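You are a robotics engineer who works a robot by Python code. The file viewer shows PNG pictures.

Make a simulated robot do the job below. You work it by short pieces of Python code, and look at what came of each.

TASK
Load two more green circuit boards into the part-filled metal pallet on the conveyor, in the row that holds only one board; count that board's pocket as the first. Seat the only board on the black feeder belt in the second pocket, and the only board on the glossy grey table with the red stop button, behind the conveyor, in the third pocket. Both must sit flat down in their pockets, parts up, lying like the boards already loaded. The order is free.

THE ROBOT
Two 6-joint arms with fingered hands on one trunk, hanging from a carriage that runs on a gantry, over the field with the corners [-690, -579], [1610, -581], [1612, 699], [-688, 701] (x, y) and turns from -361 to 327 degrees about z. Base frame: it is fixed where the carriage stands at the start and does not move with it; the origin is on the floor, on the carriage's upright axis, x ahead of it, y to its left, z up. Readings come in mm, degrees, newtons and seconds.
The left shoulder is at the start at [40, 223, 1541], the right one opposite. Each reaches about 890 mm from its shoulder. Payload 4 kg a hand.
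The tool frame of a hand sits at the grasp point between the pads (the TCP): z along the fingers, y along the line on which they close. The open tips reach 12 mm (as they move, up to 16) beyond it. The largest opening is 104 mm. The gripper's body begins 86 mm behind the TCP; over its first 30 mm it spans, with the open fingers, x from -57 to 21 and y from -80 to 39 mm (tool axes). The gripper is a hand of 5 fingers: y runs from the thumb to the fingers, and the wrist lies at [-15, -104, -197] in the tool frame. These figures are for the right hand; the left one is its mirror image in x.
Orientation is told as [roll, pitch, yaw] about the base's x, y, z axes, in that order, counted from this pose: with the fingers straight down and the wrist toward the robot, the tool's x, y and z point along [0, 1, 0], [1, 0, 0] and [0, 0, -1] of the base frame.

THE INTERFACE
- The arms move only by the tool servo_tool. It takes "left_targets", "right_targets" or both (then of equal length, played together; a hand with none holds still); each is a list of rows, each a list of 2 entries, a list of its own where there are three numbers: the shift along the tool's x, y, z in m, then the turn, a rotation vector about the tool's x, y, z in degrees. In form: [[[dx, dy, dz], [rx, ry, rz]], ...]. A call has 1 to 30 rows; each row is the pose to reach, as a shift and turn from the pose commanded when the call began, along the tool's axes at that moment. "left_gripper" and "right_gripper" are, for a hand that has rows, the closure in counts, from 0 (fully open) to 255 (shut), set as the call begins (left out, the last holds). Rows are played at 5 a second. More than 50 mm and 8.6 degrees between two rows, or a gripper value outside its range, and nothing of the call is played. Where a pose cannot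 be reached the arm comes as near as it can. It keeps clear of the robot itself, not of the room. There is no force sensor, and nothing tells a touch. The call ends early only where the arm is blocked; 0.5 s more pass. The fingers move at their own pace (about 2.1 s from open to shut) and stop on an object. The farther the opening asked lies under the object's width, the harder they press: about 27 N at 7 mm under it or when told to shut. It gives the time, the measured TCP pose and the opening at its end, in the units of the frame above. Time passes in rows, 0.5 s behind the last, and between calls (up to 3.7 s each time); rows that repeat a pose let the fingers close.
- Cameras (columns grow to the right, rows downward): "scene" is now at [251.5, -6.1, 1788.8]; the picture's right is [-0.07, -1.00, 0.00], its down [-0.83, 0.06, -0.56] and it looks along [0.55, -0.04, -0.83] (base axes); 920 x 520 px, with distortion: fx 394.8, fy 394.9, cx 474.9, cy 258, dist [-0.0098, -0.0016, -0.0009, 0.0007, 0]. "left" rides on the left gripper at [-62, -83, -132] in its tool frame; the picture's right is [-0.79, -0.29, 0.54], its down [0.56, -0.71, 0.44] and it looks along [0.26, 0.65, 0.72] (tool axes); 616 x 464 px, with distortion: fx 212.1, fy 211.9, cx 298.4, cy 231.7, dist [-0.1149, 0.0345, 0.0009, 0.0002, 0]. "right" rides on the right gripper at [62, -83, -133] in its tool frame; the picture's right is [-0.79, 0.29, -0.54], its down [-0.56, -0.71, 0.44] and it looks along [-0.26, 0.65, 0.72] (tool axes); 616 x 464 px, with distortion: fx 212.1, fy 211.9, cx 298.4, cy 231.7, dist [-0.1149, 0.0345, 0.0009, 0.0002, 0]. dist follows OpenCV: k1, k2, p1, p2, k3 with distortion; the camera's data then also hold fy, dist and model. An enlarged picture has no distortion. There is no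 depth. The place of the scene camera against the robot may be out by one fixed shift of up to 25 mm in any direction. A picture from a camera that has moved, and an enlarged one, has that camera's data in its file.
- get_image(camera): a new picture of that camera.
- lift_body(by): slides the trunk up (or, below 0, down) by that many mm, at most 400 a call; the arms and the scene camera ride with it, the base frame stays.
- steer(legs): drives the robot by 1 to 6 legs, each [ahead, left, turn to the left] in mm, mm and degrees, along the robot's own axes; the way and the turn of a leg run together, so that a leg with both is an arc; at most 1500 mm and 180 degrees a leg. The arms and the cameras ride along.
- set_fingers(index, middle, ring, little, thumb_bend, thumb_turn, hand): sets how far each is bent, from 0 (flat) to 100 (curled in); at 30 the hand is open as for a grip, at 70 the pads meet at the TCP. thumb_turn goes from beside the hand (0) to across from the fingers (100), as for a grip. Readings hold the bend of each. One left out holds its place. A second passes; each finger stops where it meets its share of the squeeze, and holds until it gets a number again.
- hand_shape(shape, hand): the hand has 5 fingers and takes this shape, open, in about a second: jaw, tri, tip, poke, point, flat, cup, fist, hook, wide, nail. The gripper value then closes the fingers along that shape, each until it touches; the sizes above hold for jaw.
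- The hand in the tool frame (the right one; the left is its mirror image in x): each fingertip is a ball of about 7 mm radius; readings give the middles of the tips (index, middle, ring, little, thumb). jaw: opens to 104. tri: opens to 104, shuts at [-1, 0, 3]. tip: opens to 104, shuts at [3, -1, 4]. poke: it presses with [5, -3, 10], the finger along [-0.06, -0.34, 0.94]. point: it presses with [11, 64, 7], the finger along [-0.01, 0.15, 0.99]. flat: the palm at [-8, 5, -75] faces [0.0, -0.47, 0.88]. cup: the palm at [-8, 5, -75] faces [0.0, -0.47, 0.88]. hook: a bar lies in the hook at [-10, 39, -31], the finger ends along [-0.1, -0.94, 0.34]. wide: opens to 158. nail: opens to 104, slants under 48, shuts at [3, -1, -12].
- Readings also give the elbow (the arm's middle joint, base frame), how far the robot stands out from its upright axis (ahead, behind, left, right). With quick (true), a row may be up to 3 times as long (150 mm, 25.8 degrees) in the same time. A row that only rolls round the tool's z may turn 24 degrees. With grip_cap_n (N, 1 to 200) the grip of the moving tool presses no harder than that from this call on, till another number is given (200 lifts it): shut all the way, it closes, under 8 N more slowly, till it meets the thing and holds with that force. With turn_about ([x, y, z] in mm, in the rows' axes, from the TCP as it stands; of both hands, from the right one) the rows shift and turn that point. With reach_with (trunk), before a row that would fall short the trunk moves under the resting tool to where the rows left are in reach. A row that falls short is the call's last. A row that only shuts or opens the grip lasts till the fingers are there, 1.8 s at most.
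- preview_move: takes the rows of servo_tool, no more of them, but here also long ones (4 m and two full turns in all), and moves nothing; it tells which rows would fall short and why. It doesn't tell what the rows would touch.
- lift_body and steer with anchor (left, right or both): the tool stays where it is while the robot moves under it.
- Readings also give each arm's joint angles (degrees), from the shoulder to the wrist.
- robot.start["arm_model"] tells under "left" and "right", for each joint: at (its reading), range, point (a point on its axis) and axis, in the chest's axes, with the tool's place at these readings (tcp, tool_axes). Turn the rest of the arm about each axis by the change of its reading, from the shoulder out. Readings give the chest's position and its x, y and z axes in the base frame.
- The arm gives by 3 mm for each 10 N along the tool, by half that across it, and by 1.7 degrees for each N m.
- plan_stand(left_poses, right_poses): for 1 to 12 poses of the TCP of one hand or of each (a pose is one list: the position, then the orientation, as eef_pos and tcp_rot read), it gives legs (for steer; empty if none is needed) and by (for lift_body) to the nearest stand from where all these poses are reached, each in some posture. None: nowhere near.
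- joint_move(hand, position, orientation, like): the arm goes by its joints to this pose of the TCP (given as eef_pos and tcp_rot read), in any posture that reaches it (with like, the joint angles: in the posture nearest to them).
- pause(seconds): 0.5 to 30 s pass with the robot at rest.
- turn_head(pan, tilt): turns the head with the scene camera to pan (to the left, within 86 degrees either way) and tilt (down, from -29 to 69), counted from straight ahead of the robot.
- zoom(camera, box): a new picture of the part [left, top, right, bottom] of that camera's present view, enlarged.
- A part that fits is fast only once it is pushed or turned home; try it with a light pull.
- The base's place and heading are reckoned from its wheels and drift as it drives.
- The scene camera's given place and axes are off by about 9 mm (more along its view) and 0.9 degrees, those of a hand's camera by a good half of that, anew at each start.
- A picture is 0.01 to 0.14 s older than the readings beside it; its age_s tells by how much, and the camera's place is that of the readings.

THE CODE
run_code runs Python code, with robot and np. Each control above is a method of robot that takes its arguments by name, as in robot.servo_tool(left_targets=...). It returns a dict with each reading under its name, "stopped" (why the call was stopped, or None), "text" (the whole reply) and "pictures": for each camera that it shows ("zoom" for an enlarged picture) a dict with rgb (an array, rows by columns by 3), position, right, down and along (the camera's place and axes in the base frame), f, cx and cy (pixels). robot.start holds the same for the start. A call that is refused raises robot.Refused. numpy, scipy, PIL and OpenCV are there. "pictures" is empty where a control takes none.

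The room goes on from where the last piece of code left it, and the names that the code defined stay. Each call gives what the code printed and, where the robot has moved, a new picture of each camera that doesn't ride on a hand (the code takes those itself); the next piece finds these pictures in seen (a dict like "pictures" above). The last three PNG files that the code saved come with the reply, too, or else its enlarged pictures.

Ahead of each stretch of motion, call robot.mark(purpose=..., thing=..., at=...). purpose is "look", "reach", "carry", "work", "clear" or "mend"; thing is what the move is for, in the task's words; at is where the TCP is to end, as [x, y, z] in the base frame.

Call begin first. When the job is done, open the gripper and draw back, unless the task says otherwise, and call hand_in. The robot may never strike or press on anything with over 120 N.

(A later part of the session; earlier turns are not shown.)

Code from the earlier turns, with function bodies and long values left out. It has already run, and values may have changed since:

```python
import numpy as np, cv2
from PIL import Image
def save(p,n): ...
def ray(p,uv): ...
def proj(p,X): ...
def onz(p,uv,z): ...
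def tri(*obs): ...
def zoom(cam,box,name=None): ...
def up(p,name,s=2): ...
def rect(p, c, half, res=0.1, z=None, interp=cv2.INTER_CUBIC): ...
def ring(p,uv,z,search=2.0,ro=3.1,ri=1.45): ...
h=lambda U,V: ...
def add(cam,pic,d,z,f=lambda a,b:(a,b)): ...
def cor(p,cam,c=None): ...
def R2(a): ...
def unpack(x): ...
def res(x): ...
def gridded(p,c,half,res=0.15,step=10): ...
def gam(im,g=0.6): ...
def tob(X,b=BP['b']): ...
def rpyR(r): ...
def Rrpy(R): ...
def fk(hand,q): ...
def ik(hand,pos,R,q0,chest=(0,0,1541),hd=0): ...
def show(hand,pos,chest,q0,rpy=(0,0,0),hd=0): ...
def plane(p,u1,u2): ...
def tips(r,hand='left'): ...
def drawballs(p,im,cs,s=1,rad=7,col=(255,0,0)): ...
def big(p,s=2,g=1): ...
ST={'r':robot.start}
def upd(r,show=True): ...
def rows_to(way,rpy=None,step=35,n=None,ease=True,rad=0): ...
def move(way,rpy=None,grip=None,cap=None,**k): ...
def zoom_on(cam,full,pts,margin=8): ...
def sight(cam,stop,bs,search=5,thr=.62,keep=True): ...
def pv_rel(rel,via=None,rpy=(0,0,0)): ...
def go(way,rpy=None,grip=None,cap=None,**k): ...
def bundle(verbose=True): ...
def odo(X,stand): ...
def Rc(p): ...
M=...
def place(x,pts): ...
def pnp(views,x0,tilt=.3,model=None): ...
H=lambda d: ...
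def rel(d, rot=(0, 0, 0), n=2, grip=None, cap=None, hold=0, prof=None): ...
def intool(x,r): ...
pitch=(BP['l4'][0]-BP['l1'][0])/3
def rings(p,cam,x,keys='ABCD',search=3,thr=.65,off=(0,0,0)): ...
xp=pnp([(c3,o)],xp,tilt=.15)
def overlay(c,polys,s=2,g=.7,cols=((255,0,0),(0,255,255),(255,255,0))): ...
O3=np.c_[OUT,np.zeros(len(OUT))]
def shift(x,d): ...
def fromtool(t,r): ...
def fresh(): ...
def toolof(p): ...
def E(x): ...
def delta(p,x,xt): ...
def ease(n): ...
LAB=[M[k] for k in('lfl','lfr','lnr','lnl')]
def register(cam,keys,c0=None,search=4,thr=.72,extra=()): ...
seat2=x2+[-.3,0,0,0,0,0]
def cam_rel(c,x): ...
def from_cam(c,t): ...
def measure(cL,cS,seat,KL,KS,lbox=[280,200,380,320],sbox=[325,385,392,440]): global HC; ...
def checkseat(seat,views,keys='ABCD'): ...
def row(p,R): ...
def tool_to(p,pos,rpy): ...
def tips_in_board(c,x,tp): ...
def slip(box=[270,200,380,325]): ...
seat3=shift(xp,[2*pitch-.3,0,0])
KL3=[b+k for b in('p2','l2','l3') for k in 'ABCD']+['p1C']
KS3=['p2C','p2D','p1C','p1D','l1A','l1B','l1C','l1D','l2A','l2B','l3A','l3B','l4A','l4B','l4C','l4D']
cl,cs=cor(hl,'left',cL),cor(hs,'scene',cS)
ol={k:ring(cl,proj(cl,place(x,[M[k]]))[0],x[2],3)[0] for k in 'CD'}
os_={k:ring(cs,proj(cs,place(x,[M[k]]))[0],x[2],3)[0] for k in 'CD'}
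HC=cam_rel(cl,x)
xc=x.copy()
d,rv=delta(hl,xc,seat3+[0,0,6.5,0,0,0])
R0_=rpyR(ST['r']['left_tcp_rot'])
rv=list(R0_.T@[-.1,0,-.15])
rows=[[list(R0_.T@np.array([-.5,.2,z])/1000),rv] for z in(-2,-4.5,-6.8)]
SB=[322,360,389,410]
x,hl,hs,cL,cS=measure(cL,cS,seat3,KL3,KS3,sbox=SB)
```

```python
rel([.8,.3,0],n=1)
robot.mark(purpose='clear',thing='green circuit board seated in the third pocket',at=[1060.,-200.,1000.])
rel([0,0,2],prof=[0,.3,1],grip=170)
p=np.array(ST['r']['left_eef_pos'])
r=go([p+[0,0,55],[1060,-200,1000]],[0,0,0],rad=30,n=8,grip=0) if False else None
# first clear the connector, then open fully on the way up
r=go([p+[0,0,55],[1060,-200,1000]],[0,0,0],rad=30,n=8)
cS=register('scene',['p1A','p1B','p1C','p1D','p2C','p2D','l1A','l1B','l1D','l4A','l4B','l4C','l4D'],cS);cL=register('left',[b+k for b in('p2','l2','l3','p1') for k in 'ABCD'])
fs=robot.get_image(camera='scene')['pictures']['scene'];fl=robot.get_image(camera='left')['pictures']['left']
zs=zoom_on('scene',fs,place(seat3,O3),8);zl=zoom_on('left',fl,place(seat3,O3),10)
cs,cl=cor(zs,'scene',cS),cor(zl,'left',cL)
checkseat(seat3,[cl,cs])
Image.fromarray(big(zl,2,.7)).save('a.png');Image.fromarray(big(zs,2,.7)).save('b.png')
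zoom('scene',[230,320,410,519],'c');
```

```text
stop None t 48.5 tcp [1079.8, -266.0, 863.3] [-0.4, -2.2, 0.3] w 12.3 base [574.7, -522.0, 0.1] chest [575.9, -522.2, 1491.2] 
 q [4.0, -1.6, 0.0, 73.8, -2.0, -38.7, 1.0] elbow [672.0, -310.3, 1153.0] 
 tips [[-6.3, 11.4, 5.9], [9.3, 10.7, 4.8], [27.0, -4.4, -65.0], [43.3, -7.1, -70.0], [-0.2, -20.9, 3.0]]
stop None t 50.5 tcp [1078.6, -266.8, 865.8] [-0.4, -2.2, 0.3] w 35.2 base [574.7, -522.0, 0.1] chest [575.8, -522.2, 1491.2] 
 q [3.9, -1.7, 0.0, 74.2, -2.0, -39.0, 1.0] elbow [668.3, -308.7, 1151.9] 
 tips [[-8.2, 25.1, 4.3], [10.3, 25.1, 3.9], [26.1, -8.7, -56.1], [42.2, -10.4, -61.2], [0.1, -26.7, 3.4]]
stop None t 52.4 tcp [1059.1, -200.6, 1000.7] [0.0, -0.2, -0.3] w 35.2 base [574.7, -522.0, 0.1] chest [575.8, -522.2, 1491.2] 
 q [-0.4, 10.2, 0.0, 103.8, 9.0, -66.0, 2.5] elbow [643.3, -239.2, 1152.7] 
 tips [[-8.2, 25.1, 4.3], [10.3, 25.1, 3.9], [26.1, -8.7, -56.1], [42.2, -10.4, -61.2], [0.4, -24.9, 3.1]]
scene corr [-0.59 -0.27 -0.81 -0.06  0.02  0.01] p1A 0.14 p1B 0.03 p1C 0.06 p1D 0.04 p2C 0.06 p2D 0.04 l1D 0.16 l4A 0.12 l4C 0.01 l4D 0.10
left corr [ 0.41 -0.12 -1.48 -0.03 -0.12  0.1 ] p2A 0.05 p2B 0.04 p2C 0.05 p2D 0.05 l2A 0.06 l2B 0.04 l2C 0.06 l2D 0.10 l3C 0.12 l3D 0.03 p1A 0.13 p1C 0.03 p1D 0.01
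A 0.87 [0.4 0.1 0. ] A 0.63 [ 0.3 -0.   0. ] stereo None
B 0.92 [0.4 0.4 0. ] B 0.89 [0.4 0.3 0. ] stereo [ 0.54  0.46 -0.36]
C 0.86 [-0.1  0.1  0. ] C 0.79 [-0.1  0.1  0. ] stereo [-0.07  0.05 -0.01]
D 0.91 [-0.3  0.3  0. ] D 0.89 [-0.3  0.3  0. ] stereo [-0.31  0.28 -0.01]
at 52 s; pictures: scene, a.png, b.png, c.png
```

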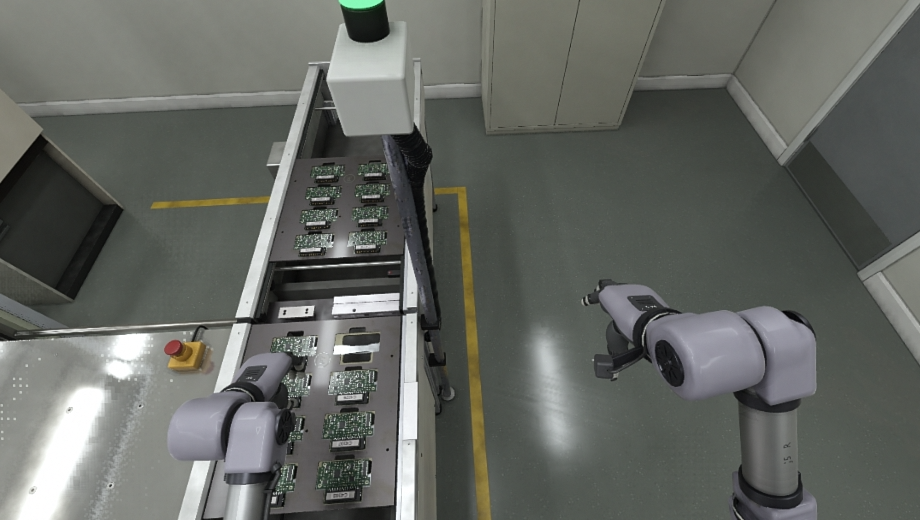

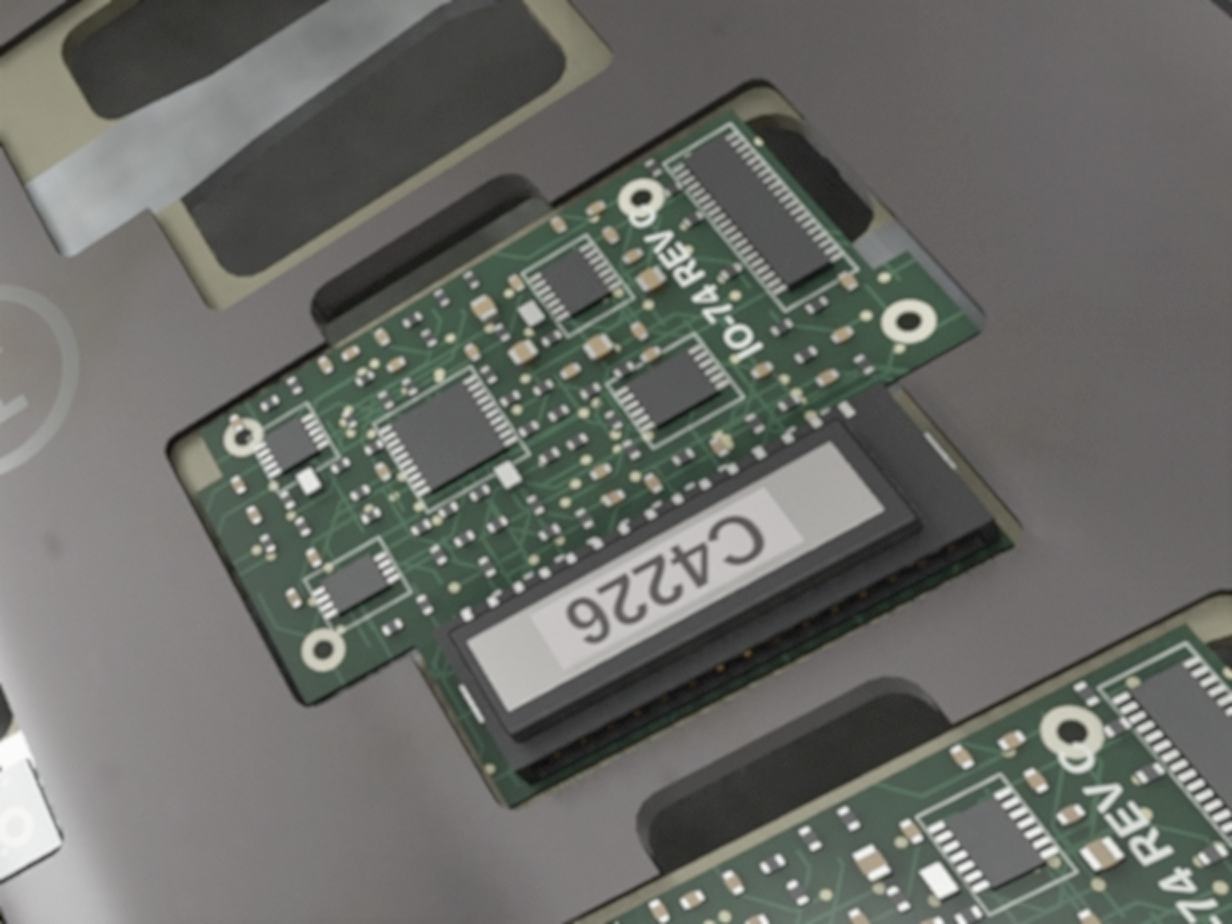

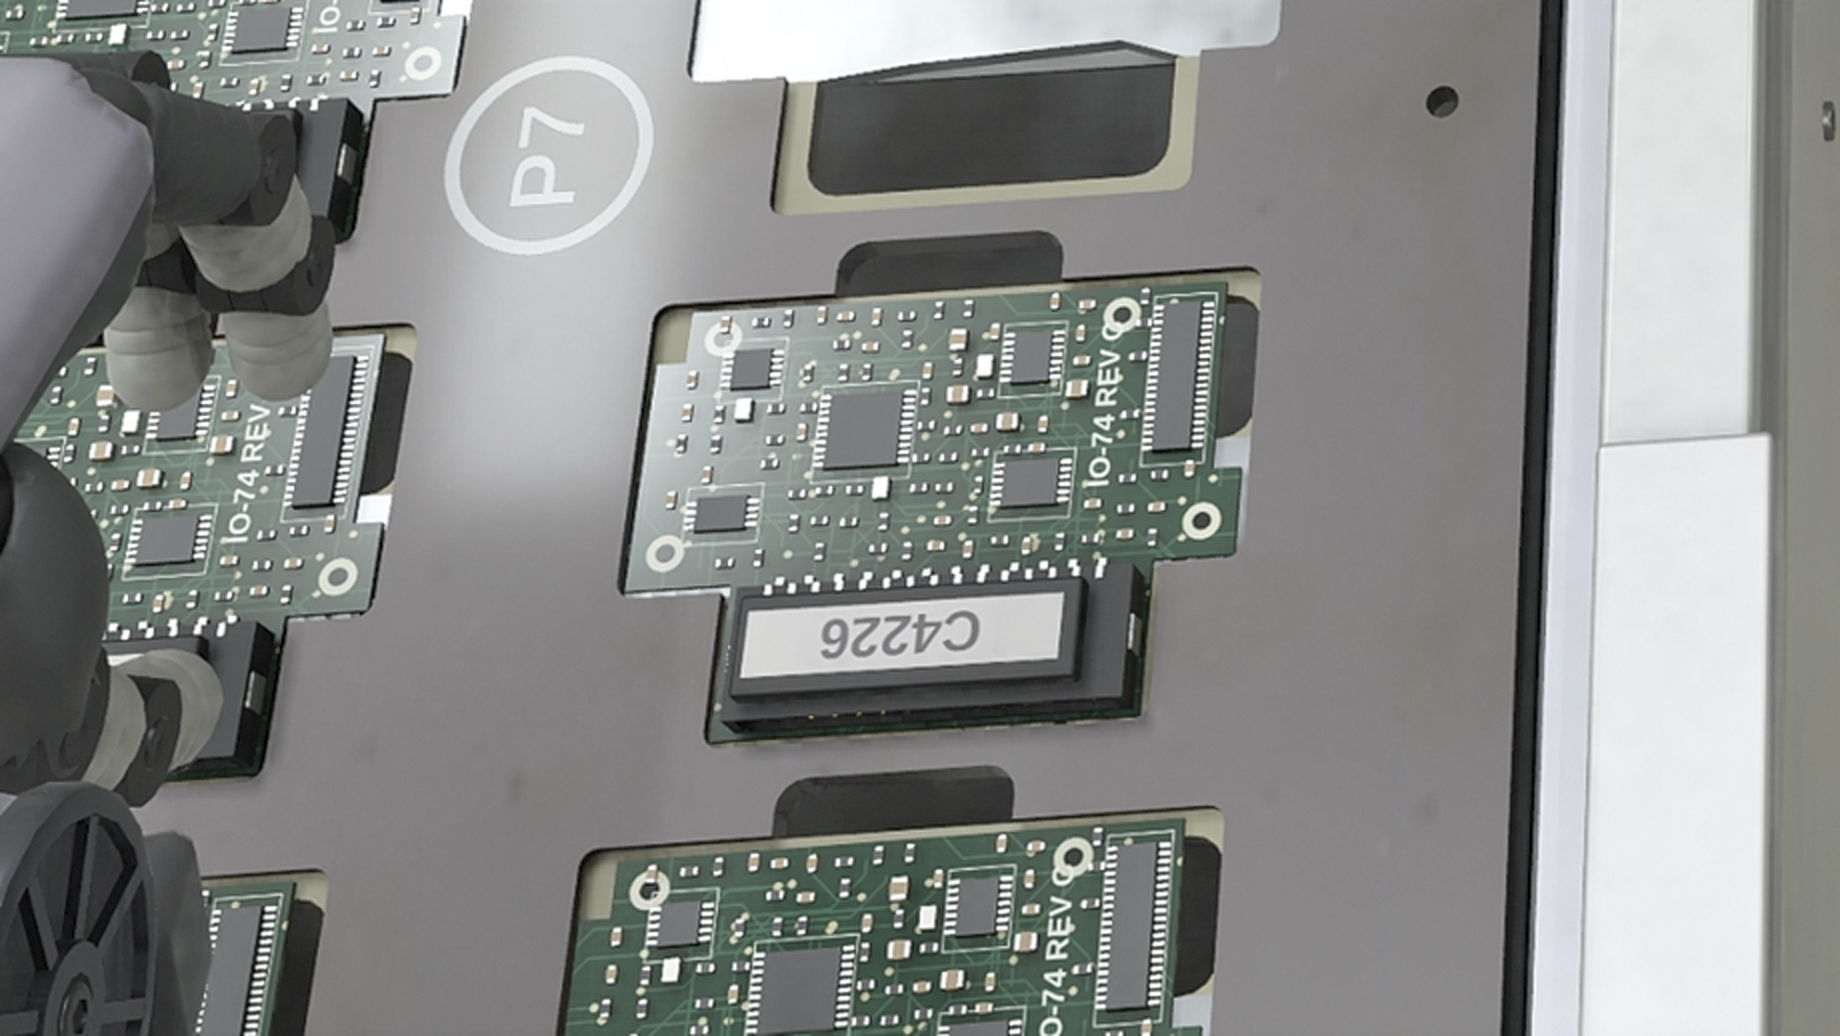

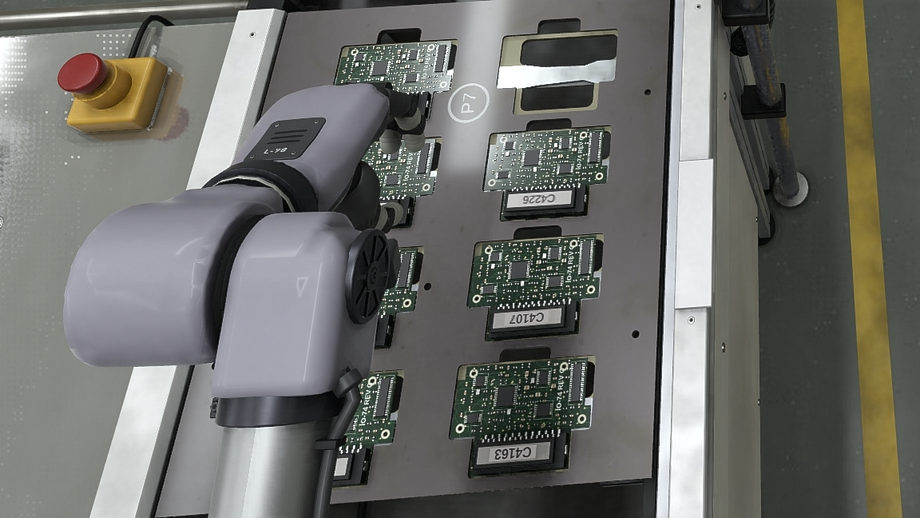

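```python
robot.mark(purpose='clear',thing='loaded pallet',at=[1040.,-200.,1090.])
r=go([[1040,-200,1090]],grip=0,n=6)
cS=register('scene',['p1A','p1B','p1C','p1D','l4A','l4B','l4C','l4D','l3C','l3D','l2C','l2D'],cS);cL=register('left',[b+k for b in('l1','l2','l3','p1') for k in 'ABCD'])
fs=robot.get_image(camera='scene')['pictures']['scene'];fl=robot.get_image(camera='left')['pictures']['left']
for st in(seat2,seat3):
    checkseat(st,[cor(zoom_on('left',fl,place(st,O3),10),'left',cL),cor(zoom_on('scene',fs,place(st,O3),8),'scene',cS)])
zoom('scene',[230,320,410,519],'c');
```

```text
stop None t 54.1 tcp [1042.0, -198.9, 1089.3] [0.0, -0.2, -0.3] w 99.0 base [574.7, -522.0, 0.1] chest [576.4, -523.4, 1493.4] 
 q [0.0, 14.5, 0.0, 119.6, 11.7, -81.7, 7.0] elbow [647.0, -213.8, 1161.3] 
 tips [[-10.9, 59.3, 2.3], [10.1, 59.7, 3.4], [26.1, -8.7, -56.1], [42.2, -10.4, -61.2], [0.1, -59.1, 2.2]]
scene corr [ 0.01  0.26 -0.48 -0.05 -0.02  0.04] p1A 0.16 p1B 0.03 p1C 0.05 p1D 0.06 l4A 0.15 l4C 0.04 l4D 0.04 l3C 0.08 l3D 0.08 l2C 0.06 l2D 0.14
left corr [ 1.19 -0.65  0.01 -0.18  0.01  0.09] l1A 0.07 l1B 0.04 l1C 0.13 l1D 0.09 l2B 0.08 l2C 0.04 l2D 0.05 l3A 0.07 l3D 0.07 p1A 0.02 p1B 0.07 p1C 0.08 p1D 0.04
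A 0.88 [-0.2  0.6  0. ] A 0.82 [-0.2  0.5  0. ] stereo [-0.14  0.69 -0.46]
B 0.92 [-0.2  0.3  0. ] B 0.89 [-0.2  0.3  0. ] stereo [-0.19  0.31  0.04]
C 0.83 [0.2 0.6 0. ] C 0.78 [0.2 0.4 0. ] stereo [ 0.31  0.51 -0.6 ]
D 0.91 [0.4 0.4 0. ] D 0.89 [0.4 0.2 0. ] stereo [ 0.46  0.33 -0.51]
A 0.88 [0.3 0.1 0. ] A 0.61 [ 0.3 -0.   0. ] stereo None
B 0.92 [0.3 0.3 0. ] B 0.89 [0.4 0.3 0. ] stereo [ 0.44  0.36 -0.16]
C 0.86 [-0.3  0.1  0. ] C 0.79 [-0.2 -0.   0. ] stereo [-0.07  0.05 -0.31]
D 0.91 [-0.4  0.4  0. ] D 0.89 [-0.3  0.3  0. ] stereo [-0.21  0.38 -0.31]
at 54 s; pictures: scene, c.png
```

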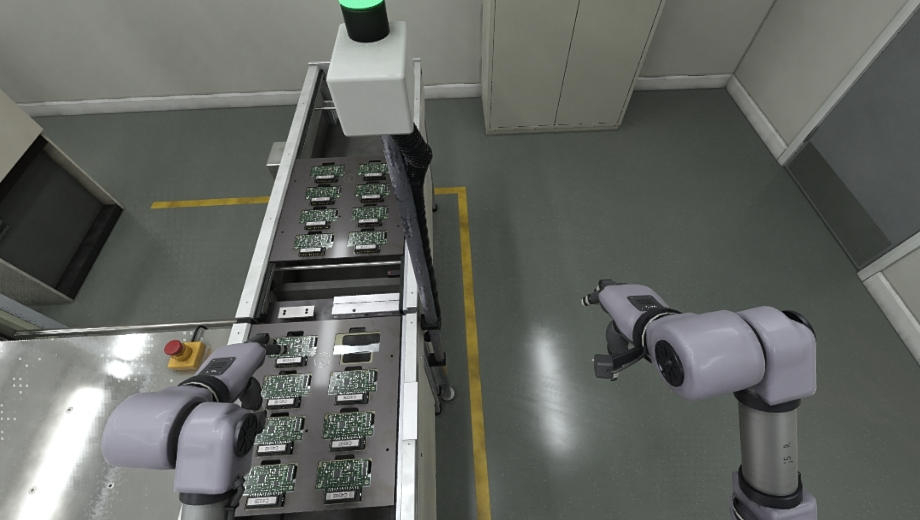

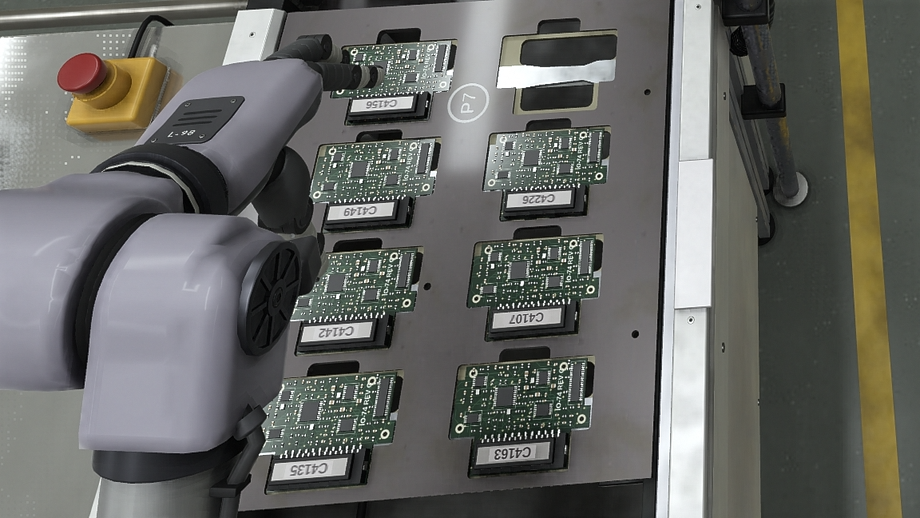

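Request:
hand_in()

```text
Handed in.
```

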